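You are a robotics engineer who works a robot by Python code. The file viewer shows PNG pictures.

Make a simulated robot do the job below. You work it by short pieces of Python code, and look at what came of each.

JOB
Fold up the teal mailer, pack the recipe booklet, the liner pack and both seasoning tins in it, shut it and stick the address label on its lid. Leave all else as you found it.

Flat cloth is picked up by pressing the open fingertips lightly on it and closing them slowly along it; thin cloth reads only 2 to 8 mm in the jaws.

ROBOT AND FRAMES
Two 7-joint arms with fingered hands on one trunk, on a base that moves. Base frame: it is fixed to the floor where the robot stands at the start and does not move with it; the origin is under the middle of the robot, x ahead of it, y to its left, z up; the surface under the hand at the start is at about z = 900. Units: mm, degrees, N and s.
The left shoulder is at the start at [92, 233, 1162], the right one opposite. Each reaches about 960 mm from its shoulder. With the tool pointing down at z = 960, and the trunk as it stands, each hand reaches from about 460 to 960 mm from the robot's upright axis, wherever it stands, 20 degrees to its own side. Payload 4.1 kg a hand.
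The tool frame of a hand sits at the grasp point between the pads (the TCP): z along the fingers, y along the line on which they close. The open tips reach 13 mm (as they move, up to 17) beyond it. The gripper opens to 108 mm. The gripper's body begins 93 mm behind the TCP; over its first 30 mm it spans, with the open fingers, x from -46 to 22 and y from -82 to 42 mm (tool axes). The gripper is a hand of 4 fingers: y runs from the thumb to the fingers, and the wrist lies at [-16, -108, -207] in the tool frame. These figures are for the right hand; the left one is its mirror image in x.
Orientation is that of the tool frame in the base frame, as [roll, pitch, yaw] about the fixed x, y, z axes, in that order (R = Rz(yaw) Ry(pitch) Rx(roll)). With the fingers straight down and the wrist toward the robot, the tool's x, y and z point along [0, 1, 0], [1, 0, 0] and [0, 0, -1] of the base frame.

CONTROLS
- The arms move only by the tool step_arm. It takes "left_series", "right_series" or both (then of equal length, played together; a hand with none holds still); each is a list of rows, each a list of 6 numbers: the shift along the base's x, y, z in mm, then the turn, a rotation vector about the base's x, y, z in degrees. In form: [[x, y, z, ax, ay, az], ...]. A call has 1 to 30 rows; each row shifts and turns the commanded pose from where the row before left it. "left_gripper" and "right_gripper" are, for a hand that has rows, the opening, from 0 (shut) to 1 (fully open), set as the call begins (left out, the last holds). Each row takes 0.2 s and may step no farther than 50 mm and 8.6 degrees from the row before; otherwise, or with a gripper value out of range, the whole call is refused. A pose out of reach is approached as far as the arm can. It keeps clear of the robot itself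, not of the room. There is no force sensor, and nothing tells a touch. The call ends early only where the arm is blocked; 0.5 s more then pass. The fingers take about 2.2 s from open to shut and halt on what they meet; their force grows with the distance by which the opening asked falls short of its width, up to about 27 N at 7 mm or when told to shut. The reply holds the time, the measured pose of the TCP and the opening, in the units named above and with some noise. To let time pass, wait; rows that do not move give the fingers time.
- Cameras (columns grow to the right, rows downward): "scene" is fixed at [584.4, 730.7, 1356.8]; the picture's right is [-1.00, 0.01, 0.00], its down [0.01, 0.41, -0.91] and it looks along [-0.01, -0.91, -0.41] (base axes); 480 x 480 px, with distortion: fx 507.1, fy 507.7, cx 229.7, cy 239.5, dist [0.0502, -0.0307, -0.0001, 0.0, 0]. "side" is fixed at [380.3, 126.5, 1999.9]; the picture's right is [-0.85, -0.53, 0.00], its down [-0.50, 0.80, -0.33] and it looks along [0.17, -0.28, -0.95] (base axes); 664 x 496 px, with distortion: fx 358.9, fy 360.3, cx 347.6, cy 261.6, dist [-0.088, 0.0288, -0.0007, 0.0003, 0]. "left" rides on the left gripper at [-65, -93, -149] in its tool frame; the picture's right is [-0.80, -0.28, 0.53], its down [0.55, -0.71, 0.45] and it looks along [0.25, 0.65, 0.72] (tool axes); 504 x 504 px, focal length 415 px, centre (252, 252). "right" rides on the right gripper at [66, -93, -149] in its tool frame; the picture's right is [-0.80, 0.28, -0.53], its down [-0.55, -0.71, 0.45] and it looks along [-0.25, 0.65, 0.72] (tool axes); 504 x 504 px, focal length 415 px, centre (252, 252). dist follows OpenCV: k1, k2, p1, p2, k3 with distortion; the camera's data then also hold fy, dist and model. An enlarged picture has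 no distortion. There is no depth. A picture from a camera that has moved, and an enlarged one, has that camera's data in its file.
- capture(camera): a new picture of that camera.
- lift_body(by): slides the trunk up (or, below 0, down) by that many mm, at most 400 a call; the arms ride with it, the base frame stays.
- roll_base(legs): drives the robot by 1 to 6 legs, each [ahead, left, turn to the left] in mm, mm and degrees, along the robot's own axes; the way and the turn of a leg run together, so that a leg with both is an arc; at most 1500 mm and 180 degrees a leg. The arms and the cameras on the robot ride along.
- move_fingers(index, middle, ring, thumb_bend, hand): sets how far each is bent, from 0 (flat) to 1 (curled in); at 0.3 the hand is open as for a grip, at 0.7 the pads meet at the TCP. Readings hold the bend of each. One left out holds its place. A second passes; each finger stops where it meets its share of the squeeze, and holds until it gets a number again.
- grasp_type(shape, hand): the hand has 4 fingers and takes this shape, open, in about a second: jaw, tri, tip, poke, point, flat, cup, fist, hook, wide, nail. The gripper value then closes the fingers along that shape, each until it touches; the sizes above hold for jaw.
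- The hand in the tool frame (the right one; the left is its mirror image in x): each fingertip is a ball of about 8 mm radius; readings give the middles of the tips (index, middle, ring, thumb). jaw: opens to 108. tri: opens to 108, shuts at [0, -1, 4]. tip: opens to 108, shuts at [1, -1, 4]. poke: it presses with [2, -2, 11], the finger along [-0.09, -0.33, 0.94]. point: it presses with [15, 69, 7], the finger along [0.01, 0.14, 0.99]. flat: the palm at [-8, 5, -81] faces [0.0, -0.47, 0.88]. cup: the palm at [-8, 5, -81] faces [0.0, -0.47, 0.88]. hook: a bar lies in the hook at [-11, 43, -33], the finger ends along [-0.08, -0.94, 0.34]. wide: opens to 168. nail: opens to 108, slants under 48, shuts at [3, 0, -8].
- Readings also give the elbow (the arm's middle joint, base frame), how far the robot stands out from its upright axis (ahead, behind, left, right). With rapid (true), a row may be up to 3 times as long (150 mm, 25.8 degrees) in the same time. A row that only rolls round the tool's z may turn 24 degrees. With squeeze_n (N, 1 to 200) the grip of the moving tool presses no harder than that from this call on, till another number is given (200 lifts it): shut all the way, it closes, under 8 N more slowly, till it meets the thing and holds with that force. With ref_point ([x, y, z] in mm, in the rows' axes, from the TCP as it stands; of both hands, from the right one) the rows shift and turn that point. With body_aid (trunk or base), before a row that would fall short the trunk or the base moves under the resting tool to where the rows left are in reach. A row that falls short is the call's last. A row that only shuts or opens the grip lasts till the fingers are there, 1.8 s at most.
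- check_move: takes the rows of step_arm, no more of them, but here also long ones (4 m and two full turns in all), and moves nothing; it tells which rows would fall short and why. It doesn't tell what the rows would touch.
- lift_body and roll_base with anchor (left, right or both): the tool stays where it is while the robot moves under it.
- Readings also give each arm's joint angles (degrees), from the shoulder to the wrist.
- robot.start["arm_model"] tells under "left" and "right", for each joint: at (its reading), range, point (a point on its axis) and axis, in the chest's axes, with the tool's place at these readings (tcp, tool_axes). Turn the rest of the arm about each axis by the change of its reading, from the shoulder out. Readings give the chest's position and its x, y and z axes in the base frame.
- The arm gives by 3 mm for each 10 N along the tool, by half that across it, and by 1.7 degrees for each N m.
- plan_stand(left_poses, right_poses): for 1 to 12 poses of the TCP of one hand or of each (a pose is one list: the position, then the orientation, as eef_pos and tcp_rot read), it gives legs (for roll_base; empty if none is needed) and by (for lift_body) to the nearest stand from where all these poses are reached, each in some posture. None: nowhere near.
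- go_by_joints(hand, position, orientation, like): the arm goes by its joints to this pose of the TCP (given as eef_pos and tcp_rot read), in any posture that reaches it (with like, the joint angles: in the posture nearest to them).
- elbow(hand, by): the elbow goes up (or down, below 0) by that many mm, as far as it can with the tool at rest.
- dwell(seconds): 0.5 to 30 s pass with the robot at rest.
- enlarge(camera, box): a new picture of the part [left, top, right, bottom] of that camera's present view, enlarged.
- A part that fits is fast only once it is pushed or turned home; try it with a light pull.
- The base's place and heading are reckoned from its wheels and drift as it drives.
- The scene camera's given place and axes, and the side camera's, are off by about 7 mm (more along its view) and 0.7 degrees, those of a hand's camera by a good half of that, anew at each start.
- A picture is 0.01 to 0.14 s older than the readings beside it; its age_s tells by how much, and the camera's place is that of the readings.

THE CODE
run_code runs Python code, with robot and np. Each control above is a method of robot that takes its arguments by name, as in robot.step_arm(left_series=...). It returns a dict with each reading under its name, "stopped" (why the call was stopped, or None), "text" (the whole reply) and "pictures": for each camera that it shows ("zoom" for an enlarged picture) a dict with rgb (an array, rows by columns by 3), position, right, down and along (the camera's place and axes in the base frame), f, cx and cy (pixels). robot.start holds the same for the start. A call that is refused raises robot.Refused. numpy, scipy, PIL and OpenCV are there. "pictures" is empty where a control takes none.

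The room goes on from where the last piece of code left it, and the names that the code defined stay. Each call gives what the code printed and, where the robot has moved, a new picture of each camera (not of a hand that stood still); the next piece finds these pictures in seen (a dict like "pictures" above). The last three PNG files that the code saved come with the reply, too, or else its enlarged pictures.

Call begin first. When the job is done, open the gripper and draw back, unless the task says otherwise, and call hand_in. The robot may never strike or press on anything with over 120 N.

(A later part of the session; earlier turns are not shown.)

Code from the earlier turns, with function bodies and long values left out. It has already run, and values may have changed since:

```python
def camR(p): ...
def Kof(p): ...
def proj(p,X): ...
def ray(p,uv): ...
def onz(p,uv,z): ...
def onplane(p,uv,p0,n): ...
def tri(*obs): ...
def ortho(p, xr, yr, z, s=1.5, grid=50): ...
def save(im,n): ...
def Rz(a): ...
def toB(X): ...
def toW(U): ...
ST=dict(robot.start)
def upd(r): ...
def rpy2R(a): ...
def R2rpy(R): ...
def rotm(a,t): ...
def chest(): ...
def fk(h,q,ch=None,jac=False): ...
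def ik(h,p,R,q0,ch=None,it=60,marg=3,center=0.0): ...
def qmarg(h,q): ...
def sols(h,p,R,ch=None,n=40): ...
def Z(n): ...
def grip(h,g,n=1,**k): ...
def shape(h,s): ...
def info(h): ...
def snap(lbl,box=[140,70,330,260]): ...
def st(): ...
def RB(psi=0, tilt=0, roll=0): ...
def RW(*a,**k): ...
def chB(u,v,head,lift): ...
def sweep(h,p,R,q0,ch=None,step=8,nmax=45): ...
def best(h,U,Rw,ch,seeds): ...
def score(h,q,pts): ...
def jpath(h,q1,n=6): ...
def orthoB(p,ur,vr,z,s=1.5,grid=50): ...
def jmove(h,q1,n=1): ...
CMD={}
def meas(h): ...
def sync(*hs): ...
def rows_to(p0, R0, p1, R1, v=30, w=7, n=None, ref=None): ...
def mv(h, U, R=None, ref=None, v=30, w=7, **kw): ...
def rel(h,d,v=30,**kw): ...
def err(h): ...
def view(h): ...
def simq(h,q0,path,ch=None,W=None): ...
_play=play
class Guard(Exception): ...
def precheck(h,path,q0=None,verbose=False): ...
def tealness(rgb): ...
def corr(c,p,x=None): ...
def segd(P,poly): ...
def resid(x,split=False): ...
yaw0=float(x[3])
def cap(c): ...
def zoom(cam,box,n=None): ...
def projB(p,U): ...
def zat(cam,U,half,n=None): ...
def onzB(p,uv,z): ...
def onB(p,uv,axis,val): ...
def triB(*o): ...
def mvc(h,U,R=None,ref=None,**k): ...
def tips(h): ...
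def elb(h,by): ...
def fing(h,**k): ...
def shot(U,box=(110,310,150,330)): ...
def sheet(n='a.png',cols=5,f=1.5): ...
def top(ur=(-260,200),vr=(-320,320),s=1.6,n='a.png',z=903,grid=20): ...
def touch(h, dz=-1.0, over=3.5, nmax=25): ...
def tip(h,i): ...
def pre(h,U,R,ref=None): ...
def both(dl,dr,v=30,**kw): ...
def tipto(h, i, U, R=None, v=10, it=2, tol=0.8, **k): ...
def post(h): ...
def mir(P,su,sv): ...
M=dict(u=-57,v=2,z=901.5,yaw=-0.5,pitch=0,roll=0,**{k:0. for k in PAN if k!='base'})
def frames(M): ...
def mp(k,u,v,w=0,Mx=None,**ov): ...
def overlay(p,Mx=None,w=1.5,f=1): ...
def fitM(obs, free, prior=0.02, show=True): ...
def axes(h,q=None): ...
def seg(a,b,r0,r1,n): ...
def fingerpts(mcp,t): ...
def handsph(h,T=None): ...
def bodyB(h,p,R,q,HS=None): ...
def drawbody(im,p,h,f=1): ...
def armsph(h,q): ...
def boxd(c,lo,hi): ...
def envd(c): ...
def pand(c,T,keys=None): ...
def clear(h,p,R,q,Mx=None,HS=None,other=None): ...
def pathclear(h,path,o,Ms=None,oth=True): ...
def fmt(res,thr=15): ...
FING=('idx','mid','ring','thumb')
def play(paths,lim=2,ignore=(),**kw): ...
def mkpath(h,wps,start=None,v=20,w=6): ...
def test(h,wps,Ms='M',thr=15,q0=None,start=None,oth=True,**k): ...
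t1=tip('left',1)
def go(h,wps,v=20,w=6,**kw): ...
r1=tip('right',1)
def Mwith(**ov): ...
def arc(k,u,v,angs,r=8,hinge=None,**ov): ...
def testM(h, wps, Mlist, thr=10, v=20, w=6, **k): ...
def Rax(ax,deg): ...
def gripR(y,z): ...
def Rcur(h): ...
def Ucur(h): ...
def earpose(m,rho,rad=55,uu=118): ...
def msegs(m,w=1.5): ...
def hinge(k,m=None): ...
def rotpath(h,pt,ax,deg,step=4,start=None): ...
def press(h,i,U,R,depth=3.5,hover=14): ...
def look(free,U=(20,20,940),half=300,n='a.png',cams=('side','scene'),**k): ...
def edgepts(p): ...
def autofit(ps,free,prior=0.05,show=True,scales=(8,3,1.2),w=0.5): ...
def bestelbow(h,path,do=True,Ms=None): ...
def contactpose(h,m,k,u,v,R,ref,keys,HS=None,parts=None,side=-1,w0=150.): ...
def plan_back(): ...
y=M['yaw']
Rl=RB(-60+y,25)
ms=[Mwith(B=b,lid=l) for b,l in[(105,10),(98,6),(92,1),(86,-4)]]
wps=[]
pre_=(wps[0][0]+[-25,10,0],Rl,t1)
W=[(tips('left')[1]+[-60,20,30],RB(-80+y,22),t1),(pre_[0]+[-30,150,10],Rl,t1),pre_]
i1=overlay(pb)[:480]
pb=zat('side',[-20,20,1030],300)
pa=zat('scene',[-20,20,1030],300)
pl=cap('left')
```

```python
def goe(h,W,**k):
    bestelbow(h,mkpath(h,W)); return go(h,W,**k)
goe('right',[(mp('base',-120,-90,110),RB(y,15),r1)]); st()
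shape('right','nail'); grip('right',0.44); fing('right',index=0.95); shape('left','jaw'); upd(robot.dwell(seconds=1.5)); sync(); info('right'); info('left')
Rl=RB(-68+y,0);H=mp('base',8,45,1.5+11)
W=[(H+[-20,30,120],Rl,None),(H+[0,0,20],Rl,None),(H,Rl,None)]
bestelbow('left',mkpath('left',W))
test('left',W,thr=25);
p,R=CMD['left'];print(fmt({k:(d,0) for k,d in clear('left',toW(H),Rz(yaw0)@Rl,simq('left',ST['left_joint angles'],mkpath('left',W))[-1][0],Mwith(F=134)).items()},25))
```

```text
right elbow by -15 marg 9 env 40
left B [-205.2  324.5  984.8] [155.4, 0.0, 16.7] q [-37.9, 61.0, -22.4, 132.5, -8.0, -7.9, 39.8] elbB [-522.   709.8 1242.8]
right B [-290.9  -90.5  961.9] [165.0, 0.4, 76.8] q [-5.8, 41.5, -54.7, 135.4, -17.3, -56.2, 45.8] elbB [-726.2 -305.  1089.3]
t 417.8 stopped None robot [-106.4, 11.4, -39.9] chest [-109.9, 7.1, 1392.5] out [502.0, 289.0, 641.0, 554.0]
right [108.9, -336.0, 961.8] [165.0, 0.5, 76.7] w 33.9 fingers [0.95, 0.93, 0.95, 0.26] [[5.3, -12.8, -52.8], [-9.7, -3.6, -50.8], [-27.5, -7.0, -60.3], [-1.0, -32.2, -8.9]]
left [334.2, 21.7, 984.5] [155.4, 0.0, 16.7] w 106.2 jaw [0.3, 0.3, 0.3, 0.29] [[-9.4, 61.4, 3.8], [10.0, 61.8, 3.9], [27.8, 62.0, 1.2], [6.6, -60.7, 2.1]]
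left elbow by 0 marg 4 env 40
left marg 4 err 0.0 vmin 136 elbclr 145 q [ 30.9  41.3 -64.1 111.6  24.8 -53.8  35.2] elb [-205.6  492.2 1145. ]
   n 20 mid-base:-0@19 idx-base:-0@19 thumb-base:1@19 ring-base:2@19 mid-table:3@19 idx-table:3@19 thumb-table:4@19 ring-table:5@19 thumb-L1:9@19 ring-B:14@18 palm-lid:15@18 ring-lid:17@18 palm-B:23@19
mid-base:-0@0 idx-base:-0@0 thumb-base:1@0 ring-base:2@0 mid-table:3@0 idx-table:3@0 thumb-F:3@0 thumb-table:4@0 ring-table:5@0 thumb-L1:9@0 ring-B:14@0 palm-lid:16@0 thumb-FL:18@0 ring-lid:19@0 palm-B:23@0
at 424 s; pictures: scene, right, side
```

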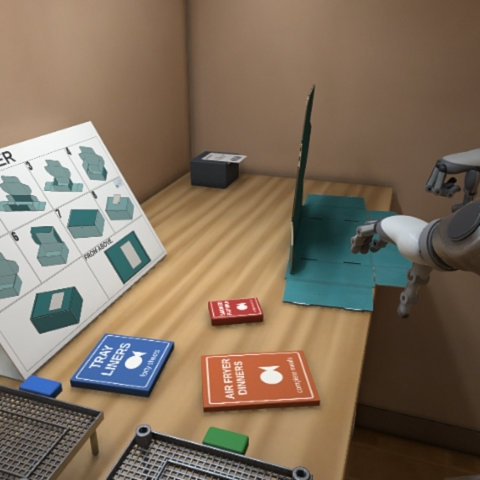

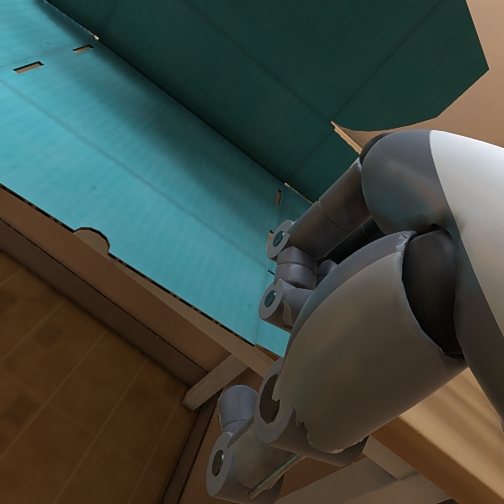

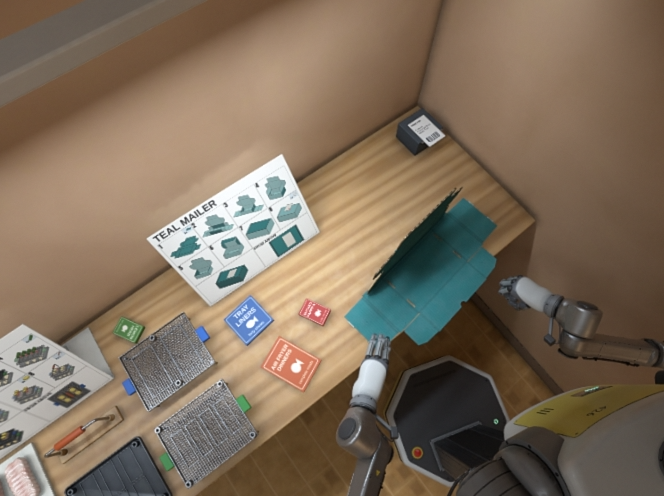

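```python
H=mp('base',12,45,1.5+11)
go('left',[(H+[-20,30,120],Rl,None),(H+[0,0,20],Rl,None)]); mvc('left',H+[0,0,10],Rl); rel('left',[0,0,-15.5],v=5); print(tips('left'),err('left'))
elb('right',-60)
r3=tip('right',3)
def plan_front(sched):
    wps=[];ms=[]
    for a,u,ta in sched:
        m=Mwith(F=a);R=RB(M['yaw'],ta);P,who,w=contactpose('right',m,'F',u,-66,R,r3,['F','FR'],parts=['thumb'],w0=40.);print(a,P,who,round(w));wps.append((P,R,r3));ms.append(m)
    return wps,ms
schF=[(0,-150,32),(15,-150,32),(30,-150,30),(45,-150,28),(60,-150,25),(75,-150,22),(90,-150,20),(105,-150,15),(120,-150,10),(134,-150,5)]
wps,ms=plan_front(schF)
W=[(wps[0][0]+[-40,0,40],wps[0][1],r3),(wps[0][0]+[-40,0,-8],wps[0][1],r3),(wps[0][0]+[0,0,-8],wps[0][1],r3)]
testM('right',W+wps,[M]*3+ms,thr=15);
```

```text
[[-50.7   2.7 912.3]
 [-33.9  13.1 911.9]
 [-18.   20.4 914.9]
 [-96.4 117.  911.8]] (array([-0.6, -2.2,  6.5]), array([-0.9, -0.5,  0.1]))
0 [-218.8  -67.2  891.8] thumb-F -10
15 [-218.9  -67.2  910.3] thumb-F -10
30 [-214.3  -66.6  928. ] thumb-F -10
45 [-205.3  -65.5  943.9] thumb-F -9
60 [-192.5  -63.9  956.9] thumb-F -10
75 [-176.8  -61.9  966.2] thumb-F -10
90 [-159.3  -59.7  971. ] thumb-F -10
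105 [-141.1  -57.4  971.1] thumb-F -9
120 [-123.6  -55.2  966.4] thumb-F -9
134 [-108.8  -53.4  958.1] thumb-F -9
right marg 10 err 0.1 vmin -119 elbclr 250 q [ 11.8  -6.2 -24.9 103.7  -2.  -74.5   2.3] elb [-514.5  -67.6 1028.5]
   n 20 thumb-F:-0@14 idx-F:12@8
at 433 s; pictures: scene, left, side
```

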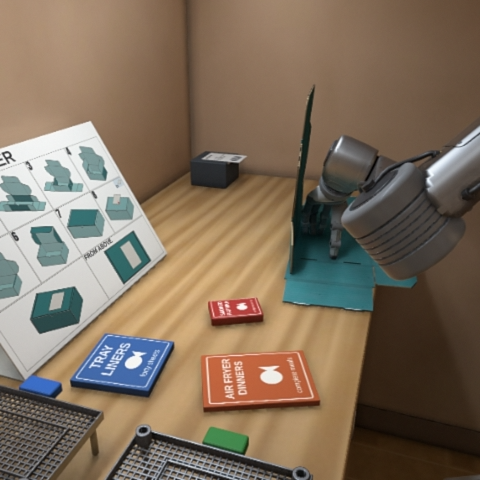

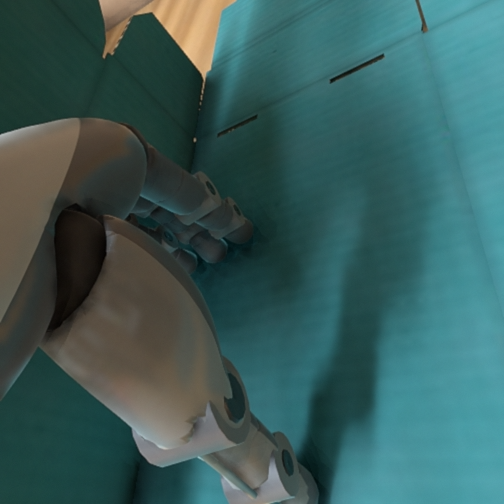

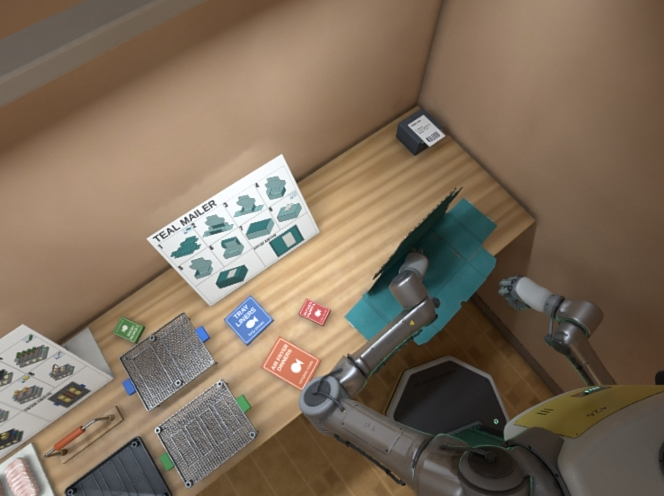

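```python
schF=[(0,-150,32),(15,-148,32),(30,-147,30),(45,-146,28),(60,-146,25),(75,-146,22),(90,-146,20),(105,-146,15),(120,-146,10),(133,-146,5)]
wps,ms=plan_front(schF)
go('right',W[:2]); sync('right'); go('right',W[1:]); sync('right'); go('right',wps[:7],v=8); print(err('right'),tips('right')[3])
M['F']=88
pb,pa=look(['u','v','yaw','F'],U=(-100,20,950),half=250,scales=(8,3,1.5))
```

```text
0 [-218.8  -67.2  891.8] thumb-F -10
15 [-217.   -67.   909.8] thumb-F -9
30 [-211.7  -66.3  926.5] thumb-F -10
45 [-202.5  -65.1  941.1] thumb-F -10
60 [-190.5  -63.6  953.5] thumb-F -10
75 [-175.8  -61.8  962.3] thumb-F -10
90 [-159.3  -59.7  967. ] thumb-F -10
105 [-142.2  -57.6  967.2] thumb-F -10
120 [-125.6  -55.5  963. ] thumb-F -10
133 [-112.5  -53.8  955.9] thumb-F -9
(array([-2.3, -1.4,  1.7]), array([-0.3, -0.3, -0. ])) [-165.6  -64.4  966.2]
{'u': -76.7, 'v': 16.6, 'yaw': 7.8, 'F': 81.3} med 0.82 inl 0.67 n 599
at 442 s; pictures: scene, right, left, side, a.png
```

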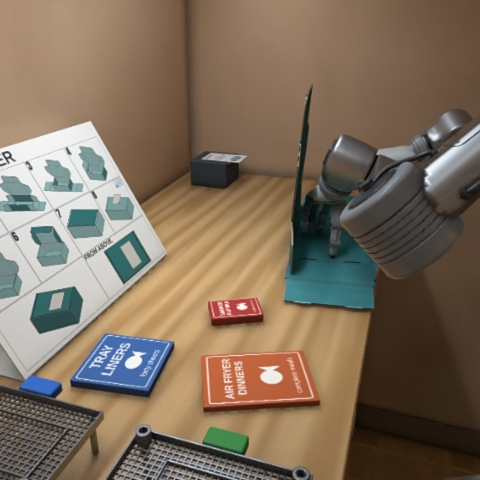

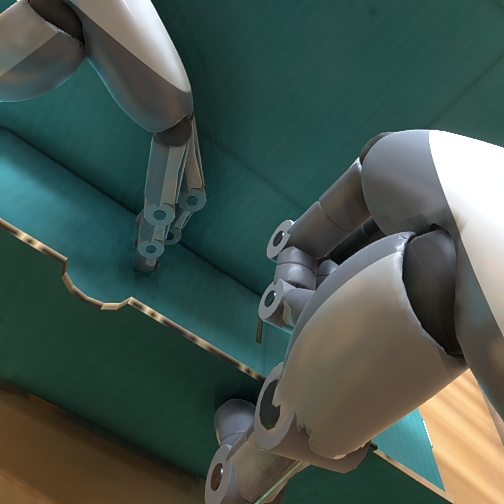

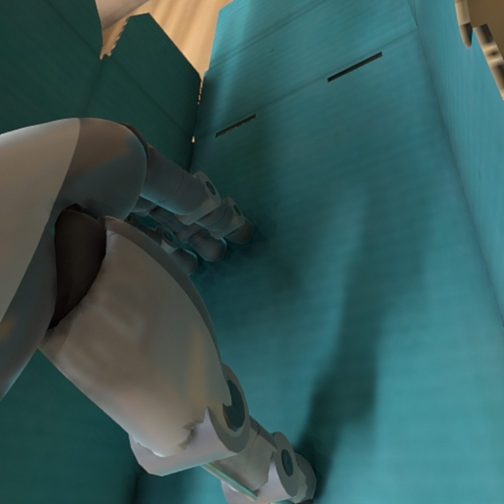

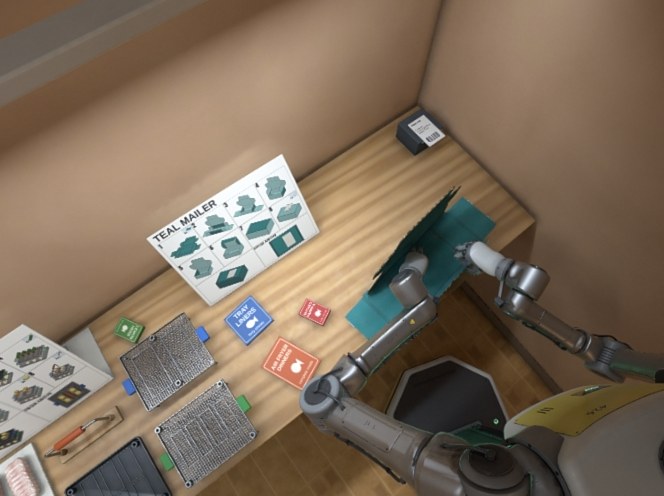

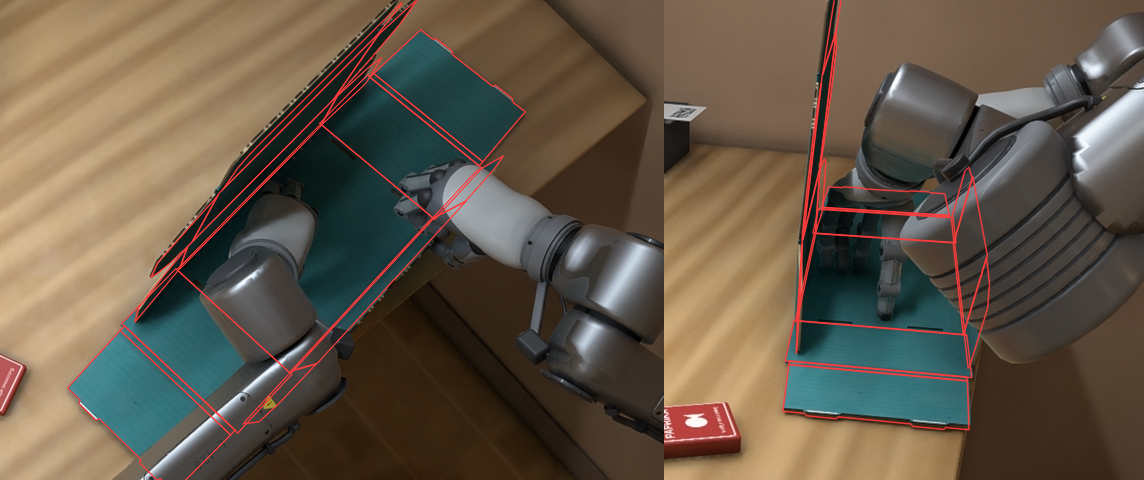

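```python
wps,ms=plan_front([(105,-146,15),(120,-146,10),(130,-146,7),(137,-146,4)])
go('right',wps,v=8); print(err('right'),tips('right')[3]); M['F']=131
pr=cap('right');pb=zat('side',[-100,20,950],200);save(np.hstack([overlay(pr)[:480],overlay(pb)[:480]]),'a.png')
```

```text
105 [-136.   -58.2  966.2] thumb-F -6
120 [-120.3  -56.   961.3] thumb-F -6
130 [-110.8  -54.7  955.9] thumb-F -7
137 [-104.6  -53.9  951.2] thumb-F -7
(array([-1.2, -0.1,  3.3]), array([-0.4, -0.2, -0.1])) [-112.   -56.9  954. ]
at 447 s; pictures: scene, right, side, a.png
```

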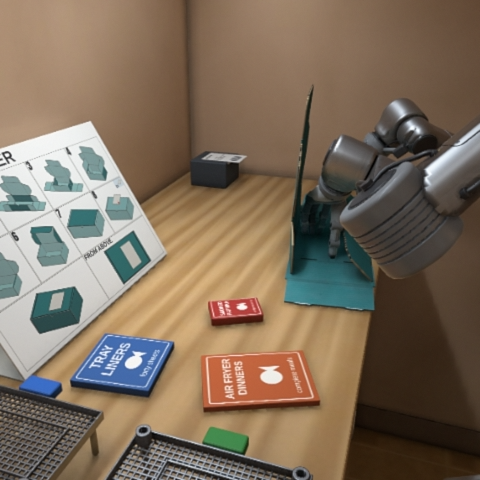

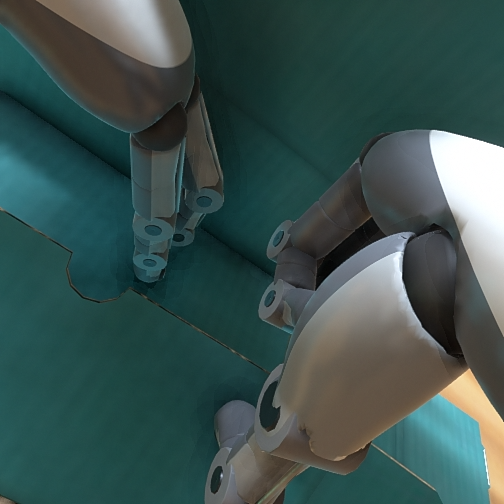

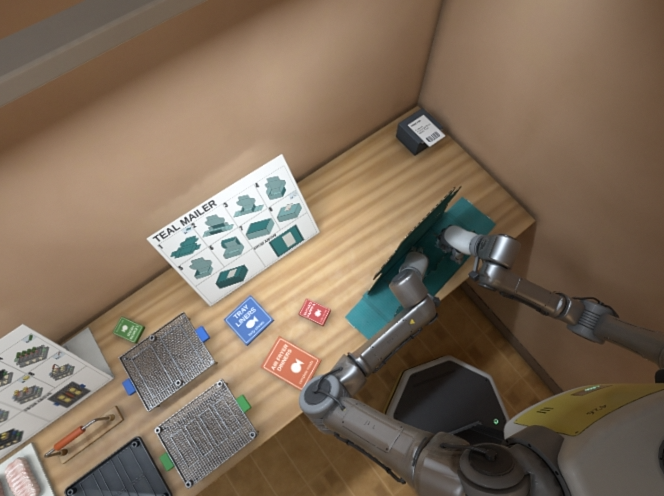

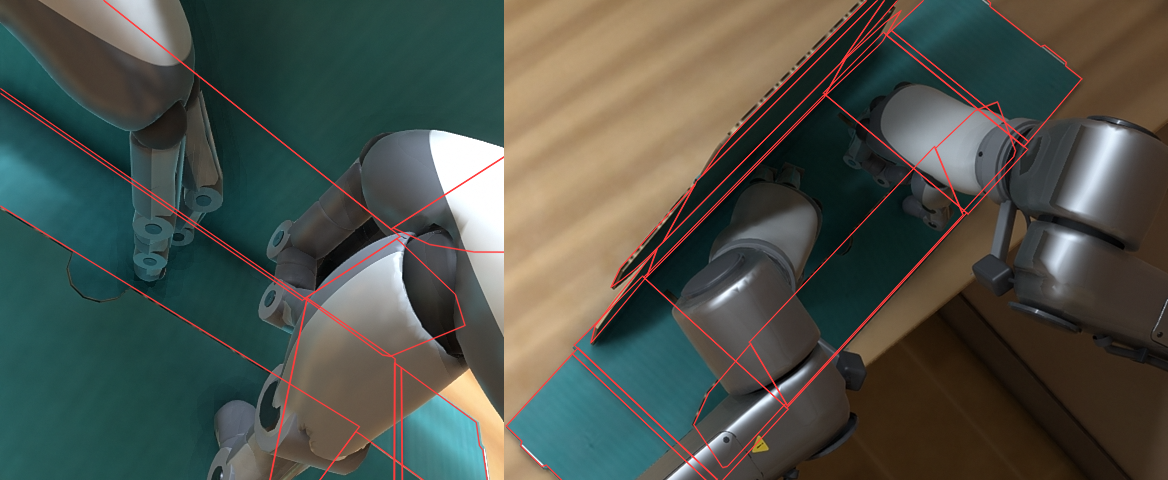

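```python
upd(robot.dwell(seconds=2))
w2,_=plan_front([(120,-146,10),(100,-146,15),(85,-146,15),(70,-148,15)])
go('right',w2,v=8); rel('right',[-25,0,30]); upd(robot.dwell(seconds=1)); M['F']=90
pr=cap('right');pb=zat('side',[-100,20,950],200);save(np.hstack([overlay(pr)[:480],overlay(pb)[:480]]),'a.png')
```

```text
120 [-120.1  -56.   961.2] thumb-F -6
100 [-141.4  -58.9  966.9] thumb-F -5
85 [-158.   -61.2  966.3] thumb-F -5
70 [-174.9  -63.5  963.2] thumb-F -5
at 455 s; pictures: scene, right, left, side, a.png
```

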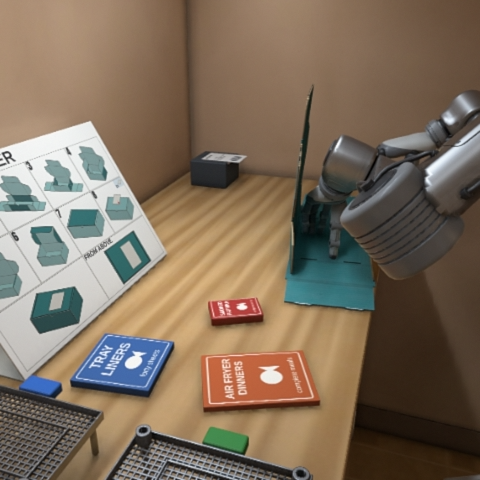

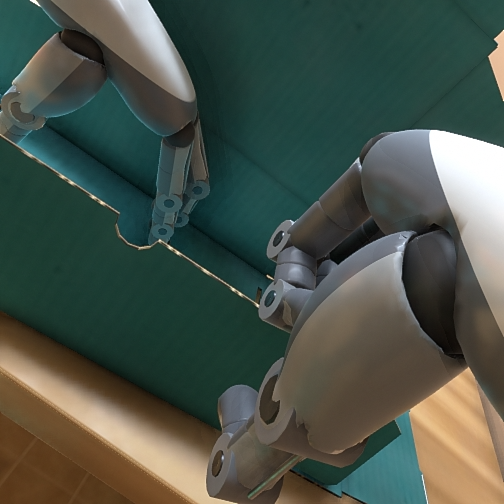

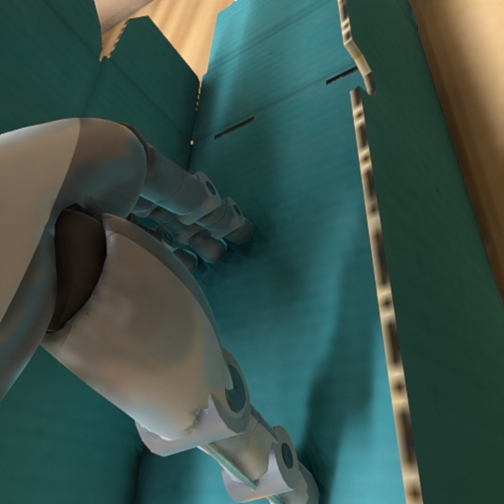

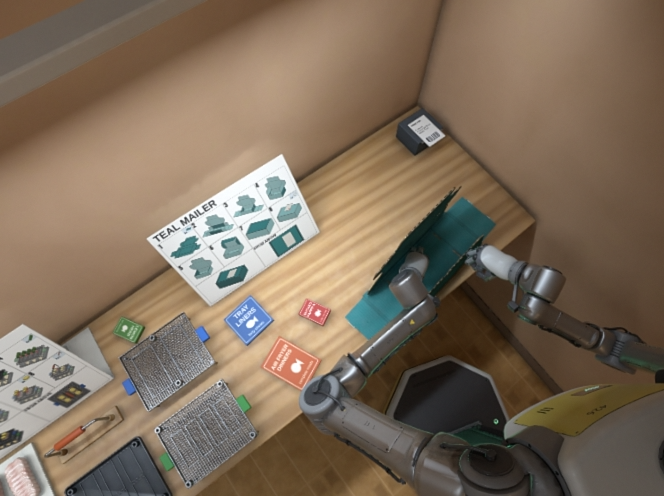

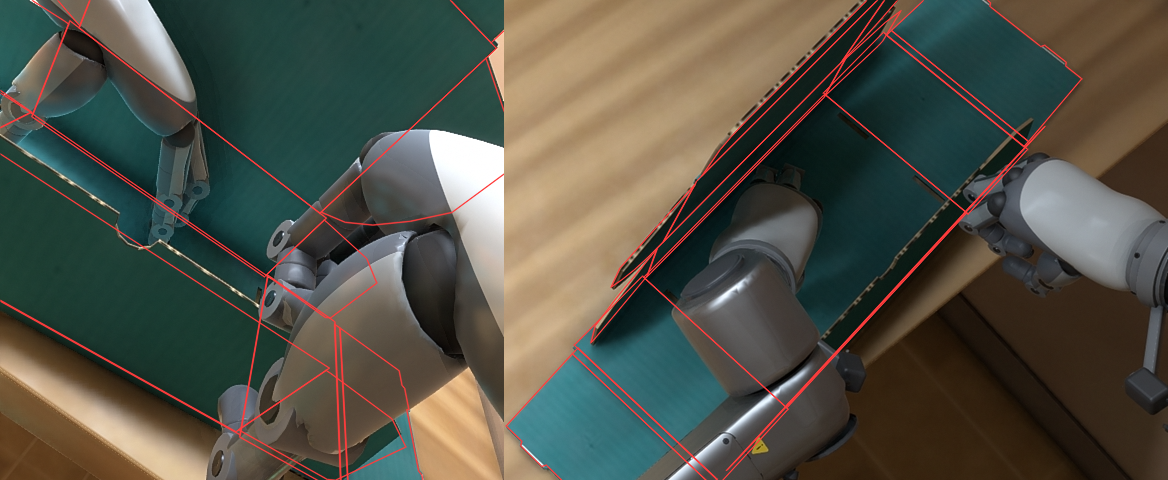

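```python
fitM([(pr,(118,212),'F',-164.5,10,0),(pr,(160,241),'F',-164.5,-10,0)],['F'])
autofit([pb,pr],['B','lid'],scales=(3,1.5))
rel('right',[0,0,60]); shape('right','point'); fing('right',index=0.1); upd(robot.dwell(seconds=1.5)); sync('right'); info('right'); r0=tip('right',0)
def stick(h,k,hinge_,angs,u,v,Rs,side,ref,verbose=True,**ov):
    wps=[];ms=[]
    for i,a in enumerate(angs):
        m=Mwith(**{hinge_:a},**ov);R=Rs[i] if isinstance(Rs,list) else Rs
        P,who,w=contactpose(h,m,k,u,v,R,ref,[k],parts=['idx'],side=side,w0=60.);wps.append((P,R,ref));ms.append(m)
        if verbose: print(a,P,round(w))
    return wps,ms
Rr=RB(M['yaw'],-22)
wps,ms=stick('right','F','F',[104,95,88,81],-150,-70,Rr,1,r0)
W=[(wps[0][0]+[12,0,50],Rr,r0),(wps[0][0]+[8,0,0],Rr,r0)]
testM('right',W+wps,[M]*2+ms,thr=15);
```

```text
{'F': 98.9} res [ 1.8  1.7 -0.6 -0.4]
{'B': 87.8, 'lid': 7.1} med 0.77 inl 0.63 n 386
right [234.7, -349.7, 1052.8] [165.0, 0.4, 77.4] w 43.4 fingers [0.1, 0.97, 1.0, 1.0] [[11.1, 91.5, -13.6], [-10.6, -8.9, -56.3], [-27.0, -10.3, -68.2], [10.9, 34.5, -28.1]]
104 [-110.4  -58.7  963.9] -21
95 [-123.6  -60.5  969.2] -18
88 [-134.5  -62.   971.5] -15
81 [-145.6  -63.6  972.1] -12
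right marg 2 err 0.1 vmin -270 elbclr 189 q [  21.8   24.7  -43.8  127.8   28.4 -107.8   36.5] elb [-511.3 -269.9 1074.9]
   n 14 idx-F:0@13 thumb-F:12@9
at 461 s; pictures: scene, right, left, side
```

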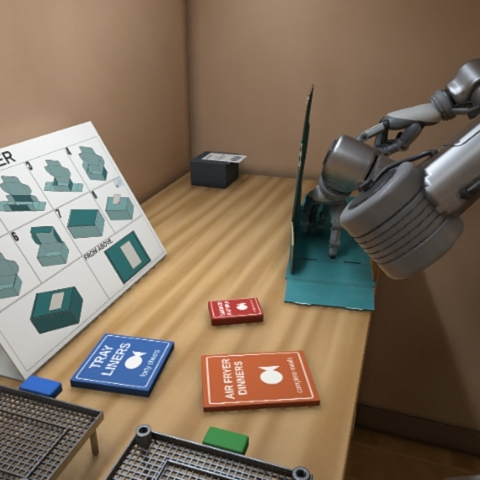

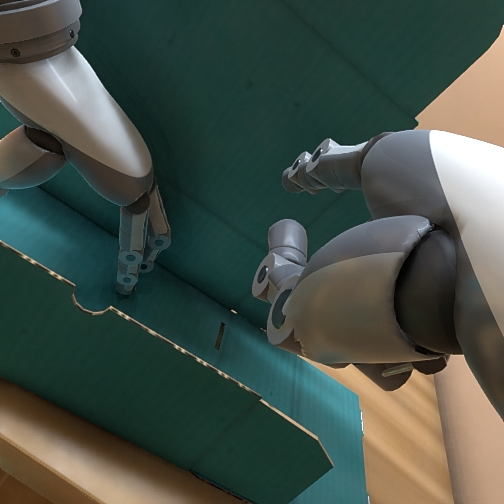

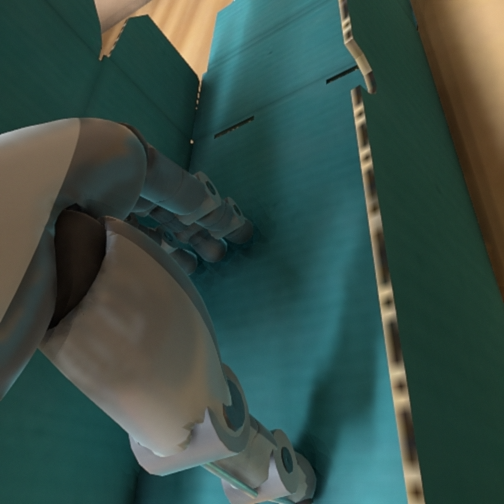

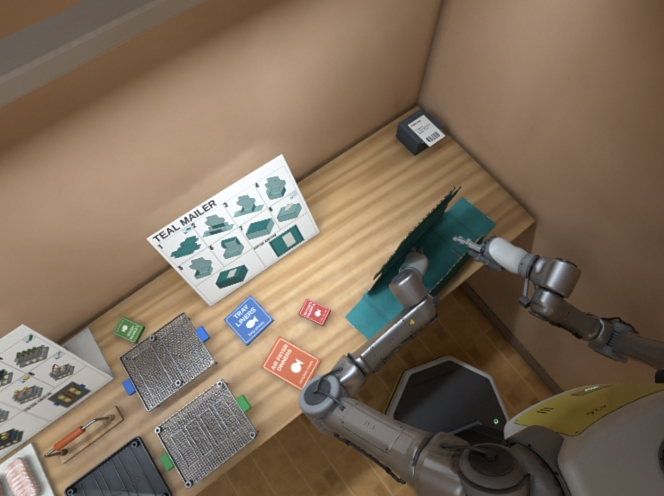

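```python
rel('left',[0,0,15],v=8)
hd=ST['robot x, y, heading'][2]-yaw0;d=Rz(-hd)@[-60,0,0];print(d,ST['trunk travel left (down, up)'])
upd(robot.roll_base(legs=[[float(d[0]),float(d[1]),0]],anchor='both')); upd(robot.lift_body(by=30,anchor='both')); sync(); st()
pb=zat('side',[-80,20,950],260);pa=zat('scene',[-80,20,980],260);pr=cap('right');pl=cap('left')
autofit([pb,pa],['u','v','yaw','B','lid'],scales=(3,1.5))
save(np.hstack([overlay(pr),overlay(pl)]),'a.png')
testM('right',W+wps,[M]*2+ms,thr=15);
```

```text
[-56.5 -20.1   0. ] [-901.0, 39.0]
left B [-73.8  62.3 923.6] [-179.9, 0.2, 8.7] q [35.0, 40.9, -63.8, 101.2, 32.4, -46.8, 28.9] elbB [-243.2  475.8 1190.1]
right B [-167.1  -58.4 1052.3] [165.0, 0.4, 77.4] q [14.3, 15.6, -40.9, 121.8, 0.7, -72.7, 25.8] elbB [-600.9 -207.8 1062.9]
t 467.0 stopped None robot [-169.3, 29.0, -39.7] chest [-163.4, 26.6, 1421.9] out [682.0, 289.0, 522.0, 392.0]
{'u': -76.8, 'v': 16.4, 'yaw': 8.0, 'B': 86.9, 'lid': 8.2} med 0.78 inl 0.79 n 518
right marg 7 err 0.2 vmin -218 elbclr 224 q [  22.8   15.5  -38.3  113.8   22.7 -104.7   25.7] elb [-543.5 -218.2 1087.7]
   n 14 idx-F:0@13 thumb-F:12@9
at 467 s; pictures: scene, left, side, a.png
```

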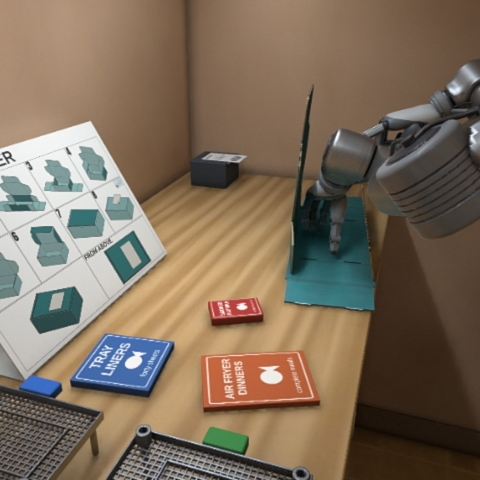

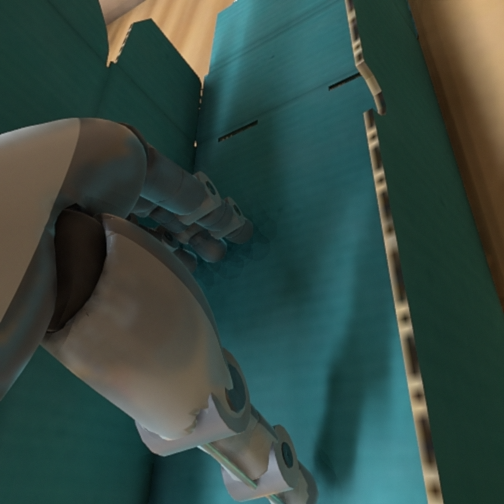

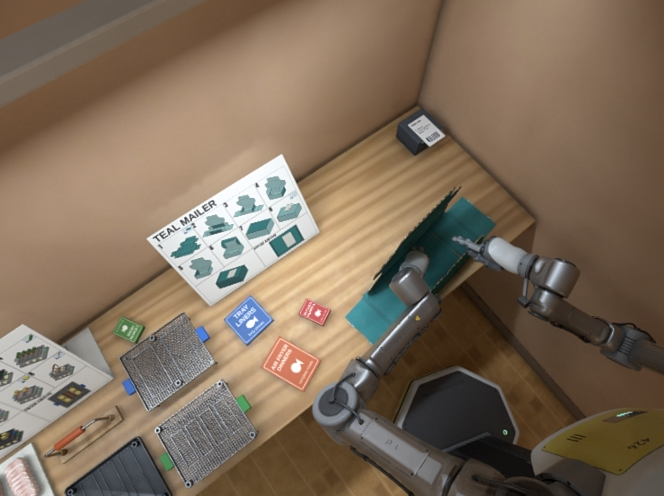

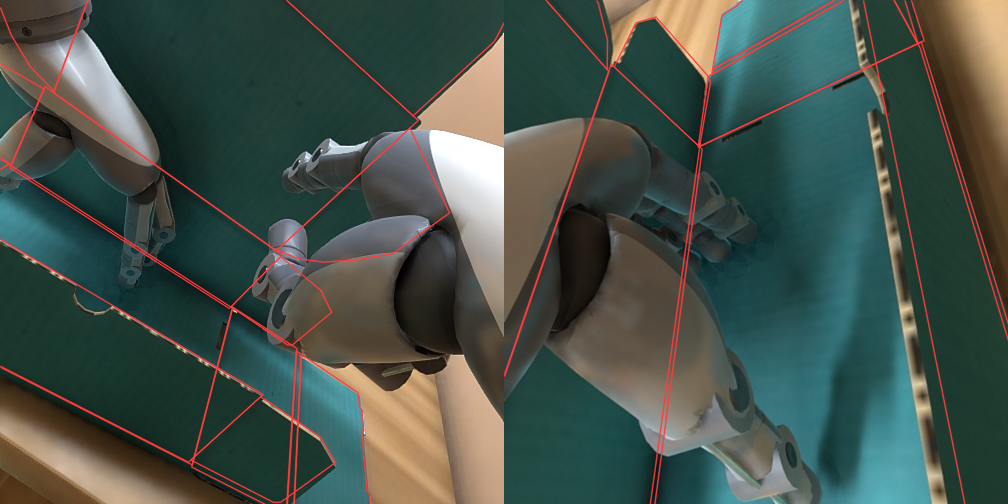

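```python
H=mp('base',5,45,1.5+11)
mvc('left',H+[0,0,10],Rl); rel('left',[0,0,-14.5],v=5); print(tips('left')[:,2],err('left')[0])
wps,ms=stick('right','F','F',[104,95,88,80],-150,-70,Rr,1,r0,verbose=False)
go('right',W[:1]); sync('right'); go('right',W+wps,v=8); print(err('right'))
def mF(show=True):
    pl=cap('left');pr=cap('right');save(np.hstack([overlay(pr),overlay(pl)]),'a.png');return pl,pr
M['F']=81;pl,pr=mF();i1=overlay(pl)
go('right',[wps[1],wps[0],W[0]],v=8);M['F']=88;upd(robot.dwell(seconds=1));pl,pr=mF();save(np.hstack([i1,overlay(pl),overlay(pr)]),'a.png')
```

```text
[911.2 911.2 914.  911.7] [-0.2 -0.3  4.8]
(array([-0.5, -0.4, -1.6]), array([-0.1,  0.1, -0.1]))
at 479 s; pictures: scene, right, left, side, a.png
```

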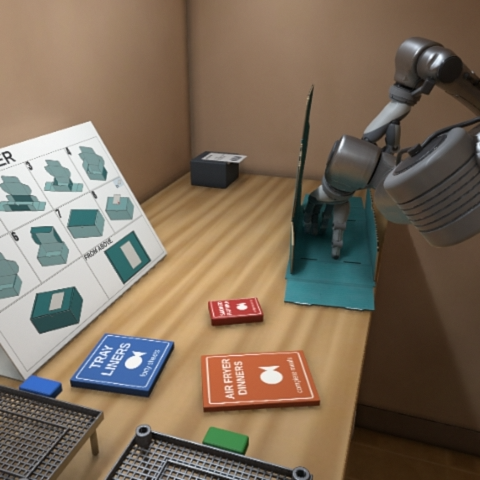

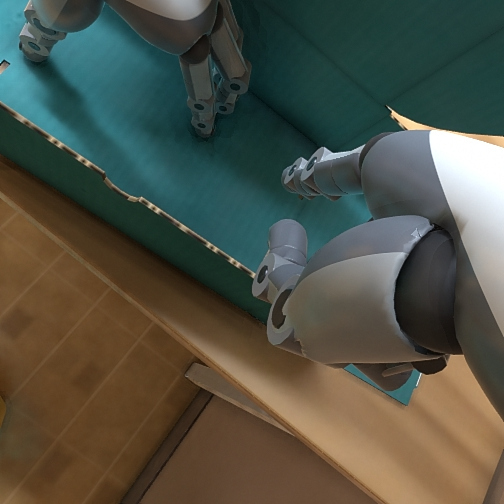

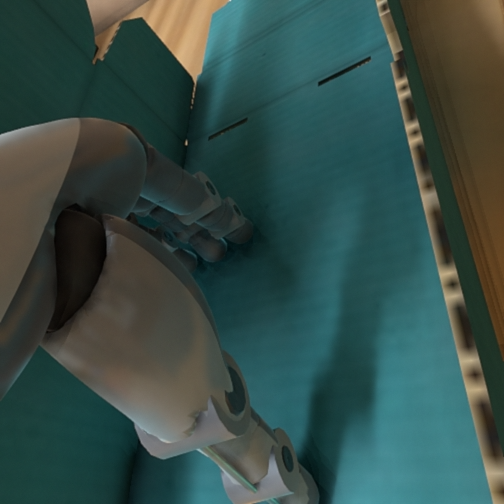

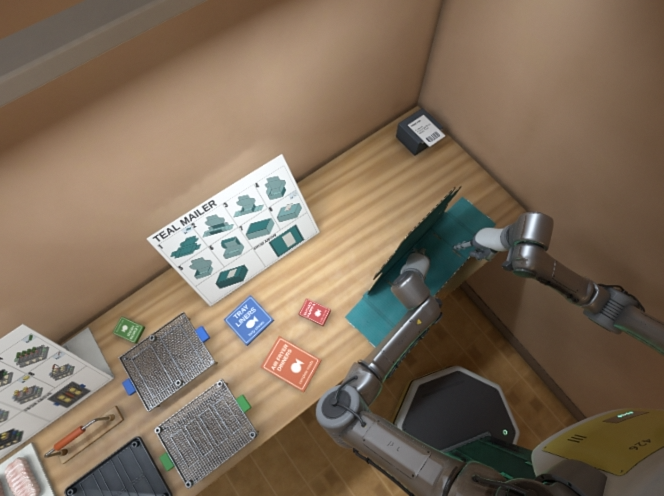

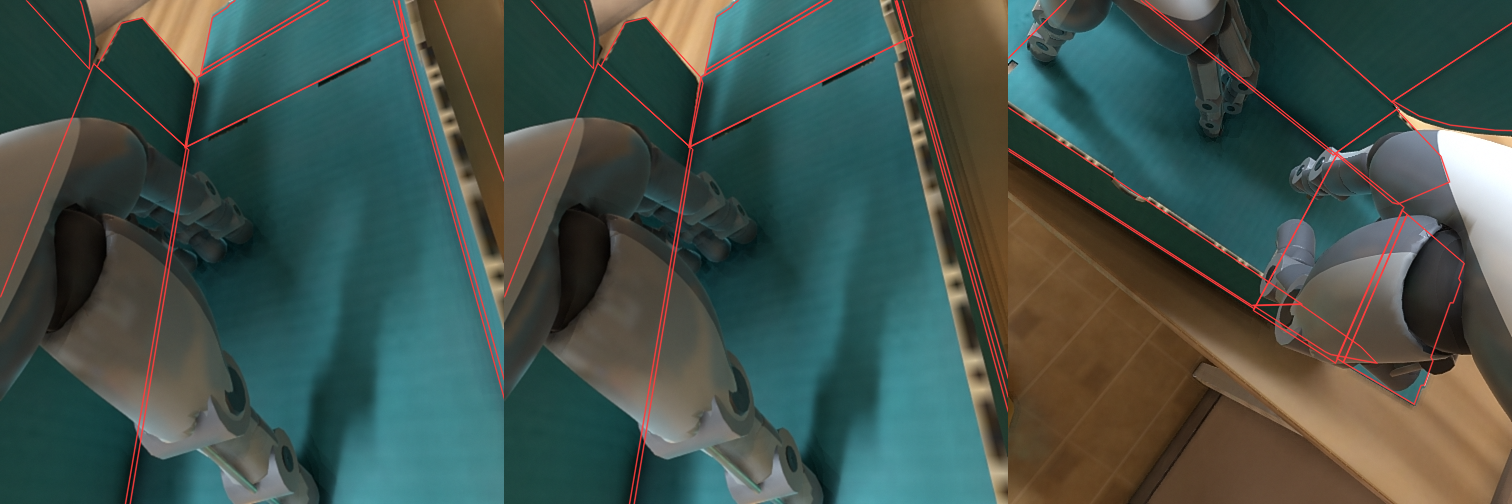

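```python
fitM([(pr,(105,173),'F',-164.5,10,0),(pr,(140,198),'F',-164.5,-10,0)],['F']); print(onzB(pl,(398,62),985.5),mp('F',-164.5,10))
y=M['yaw']
angs=[-6,5,20,35,50,65,80,95,110,122,132]
Rs=[RB(y+p_,-22) for p_ in [0,0,0,0,5,10,10,10,10,10,10]]
wpsB,msB=stick('right','BR','BR',angs,132,-178,Rs,-1,r0)
WB=[(mp('base',-10,-200,130),Rs[0],r0),(mp('base',30,-215,75),Rs[0],r0),(wpsB[0][0]+Rz(y)@[0,-35,5],Rs[0],r0)]
testM('right',WB+wpsB,[M]*3+msB,thr=15);
```

```text
{'F': 90.2} res [ 0.2  0.5 -0.6 -0.8]
[-157.5   17.3  985.5] [-157.7   15.2  985.5]
-6 [  54.1 -142.8  951.6] -18
5 [  42.2 -148.   952.3] -17
20 [  25.4 -151.1  953.2] -17
35 [   8.1 -149.4  954.1] -16
50 [  -8.5 -142.6  955. ] -14
65 [ -22.7 -131.2  955.6] -12
80 [ -32.9 -116.6  956.1] -10
95 [ -38.5 -100.2  956.2] -9
110 [-39.6 -84.3 956.2] -9
122 [-37.6 -71.6 956. ] -9
132 [-33.9 -61.6 955.7] -9
right marg 8 err 0.1 vmin -275 elbclr 171 q [ 37.2  12.5 -37.6  87.6  31.  -91.6  11.5] elb [-454.2 -212.  1138.7]
   n 28 palm-DR:-15@17 idx-DR:-8@17 idx-BR:-0@21 mid-DR:8@17
at 479 s; pictures: none, as the robot has not moved
```

```python
Rs=[RB(y+p_,t_) for p_,t_ in zip([38,38,35,30,25,20,15,15,15,15,15],[-12,-12,-14,-16,-18,-20,-20,-20,-20,-20,-20])]
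wpsB,msB=stick('right','BR','BR',angs,128,-177,Rs,-1,r0,verbose=False)
WB=[(mp('base',-10,-190,130),Rs[4],r0),(mp('base',40,-215,70),Rs[0],r0),(wpsB[0][0]+Rz(y)@[0,-38,3],Rs[0],r0)]
path,o=testM('right',WB+wpsB,[M]*3+msB,thr=15);
bestelbow('right',path,do=False)
```

```text
right marg 9 err 0.2 vmin -321 elbclr 175 q [ 35.9  12.2 -35.5  87.   31.  -89.3   4.1] elb [-460.3 -210.2 1133.5]
   n 36 idx-BR:-0@25 palm-DR:10@20
right elbow by -10 marg 6 env 40
at 479 s; pictures: none, as the robot has not moved
```

```python
def play(paths,lim=3,ignore=(),**kw):
    for h,ps in paths.items():
        m,E,vmin,ze,o=precheck(h,ps);m0=qmarg(h,np.array(ST[h+'_joint angles']))
        if E>3 or (m<lim and m<m0-0.3) or (m<lim and vmin<-220):
            raise Guard('%s marg %.1f err %.1f vmin %.0f q %s'%(h,m,E,vmin,min(o,key=lambda t:qmarg(h,t[0]))[0]))
        res=pathclear(h,ps,o,None,len(paths)==1)
        bad={k:v for k,v in res.items() if k[1] not in ignore and k not in ignore and v[0]<(-9 if (k[0] in FING and k[1]=='table') else 0 if k[0] in FING else 18 if k[1]=='wallR' else 4)}
        if bad: raise Guard(h+' '+fmt(bad))
    return _play(paths,**kw)
go('right',WB[:2]); sync('right'); go('right',WB[1:]+wpsB[:2],v=12); st(); pb=zat('side',[0,-100,950],150);i1=overlay(pb)
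go('right',wpsB[2:],v=8); print(err('right')); M['BR']=129;pl=cap('left');i2=overlay(pl)
upd(robot.dwell(seconds=1))
go('right',wpsB[5:10][::-1],v=10); rel('right',[-10,-15,0]); rel('right',[0,0,50]);M['BR']=90;pl=cap('left')
save(np.hstack([i1[:480],i2[:480],overlay(pl)[:480]]),'a.png')
```

```text
left B [-77.3  61.2 914.2] [179.2, -0.4, 8.8] q [33.3, 39.8, -63.7, 100.3, 29.2, -45.5, 29.2] elbB [-257.2  475.9 1177.2]
right B [ -10.1 -220.7  952.2] [-168.1, 0.0, 115.5] q [52.2, 15.5, -32.2, 50.7, 55.7, -70.7, -41.1] elbB [-386.  -235.1 1222.7]
t 486.9 stopped None robot [-169.3, 29.0, -39.7] chest [-165.3, 26.6, 1423.2] out [820.0, 289.0, 518.0, 356.0]
(array([-1.5, -1.1, -1.5]), array([ 0.2,  0.1, -1.2]))
at 499 s; pictures: scene, right, side, a.png
```

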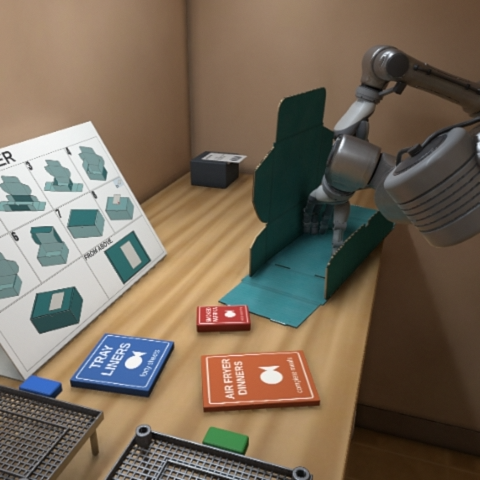

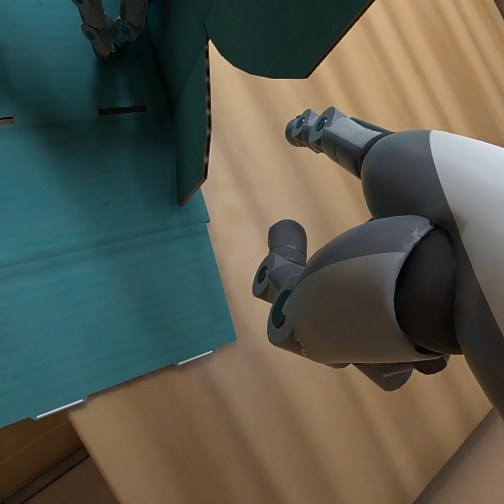

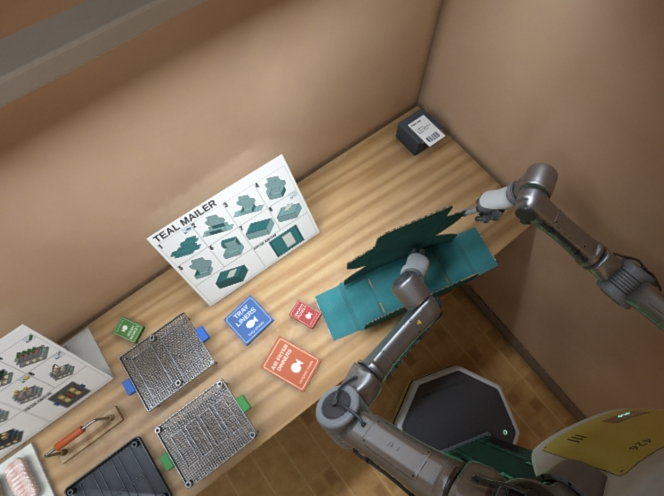

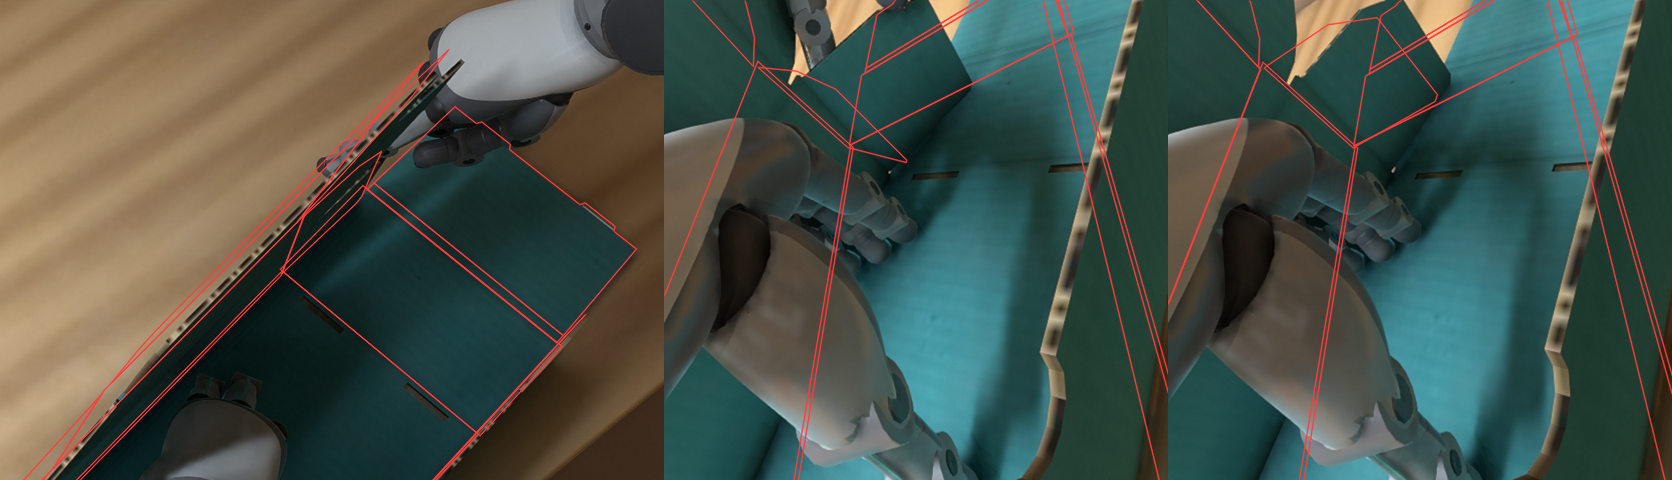

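```python
rel('right',[-20,-10,40])
pb=zat('side',[-50,30,950],300);pa=zat('scene',[-50,30,1000],280);pr=cap('right');ps=cap('side')
M.update(yaw=-18,u=-60,v=45,BR=25)
fitM([(ps,(316,297),'L3',75,292.6,1.5),(ps,(333,340),'L3',-75,292.6,1.5),(ps,(476,226),'R3',75,-292.6,1.5),(ps,(497,264),'R3',-75,-292.6,1.5)],['u','v','yaw'])
autofit([pb,pa,pr],['u','v','yaw','B','lid','F','BR'],scales=(8,3,1.5))
save(np.hstack([overlay(pb)[:480],overlay(pa),overlay(pr)[:480]]),'a.png')
```

```text
{'u': -75.7, 'v': 83.5, 'yaw': -13.5} res [-3.1 -2.7  3.4  1.1 -3.8  0.1  3.6  1.5]
{'u': -77.2, 'v': 84.1, 'yaw': -13.7, 'B': 91.2, 'lid': 1.0, 'F': 96.6, 'BR': 14.2} med 0.81 inl 0.81 n 1193
at 499 s; pictures: scene, right, side, a.png
```

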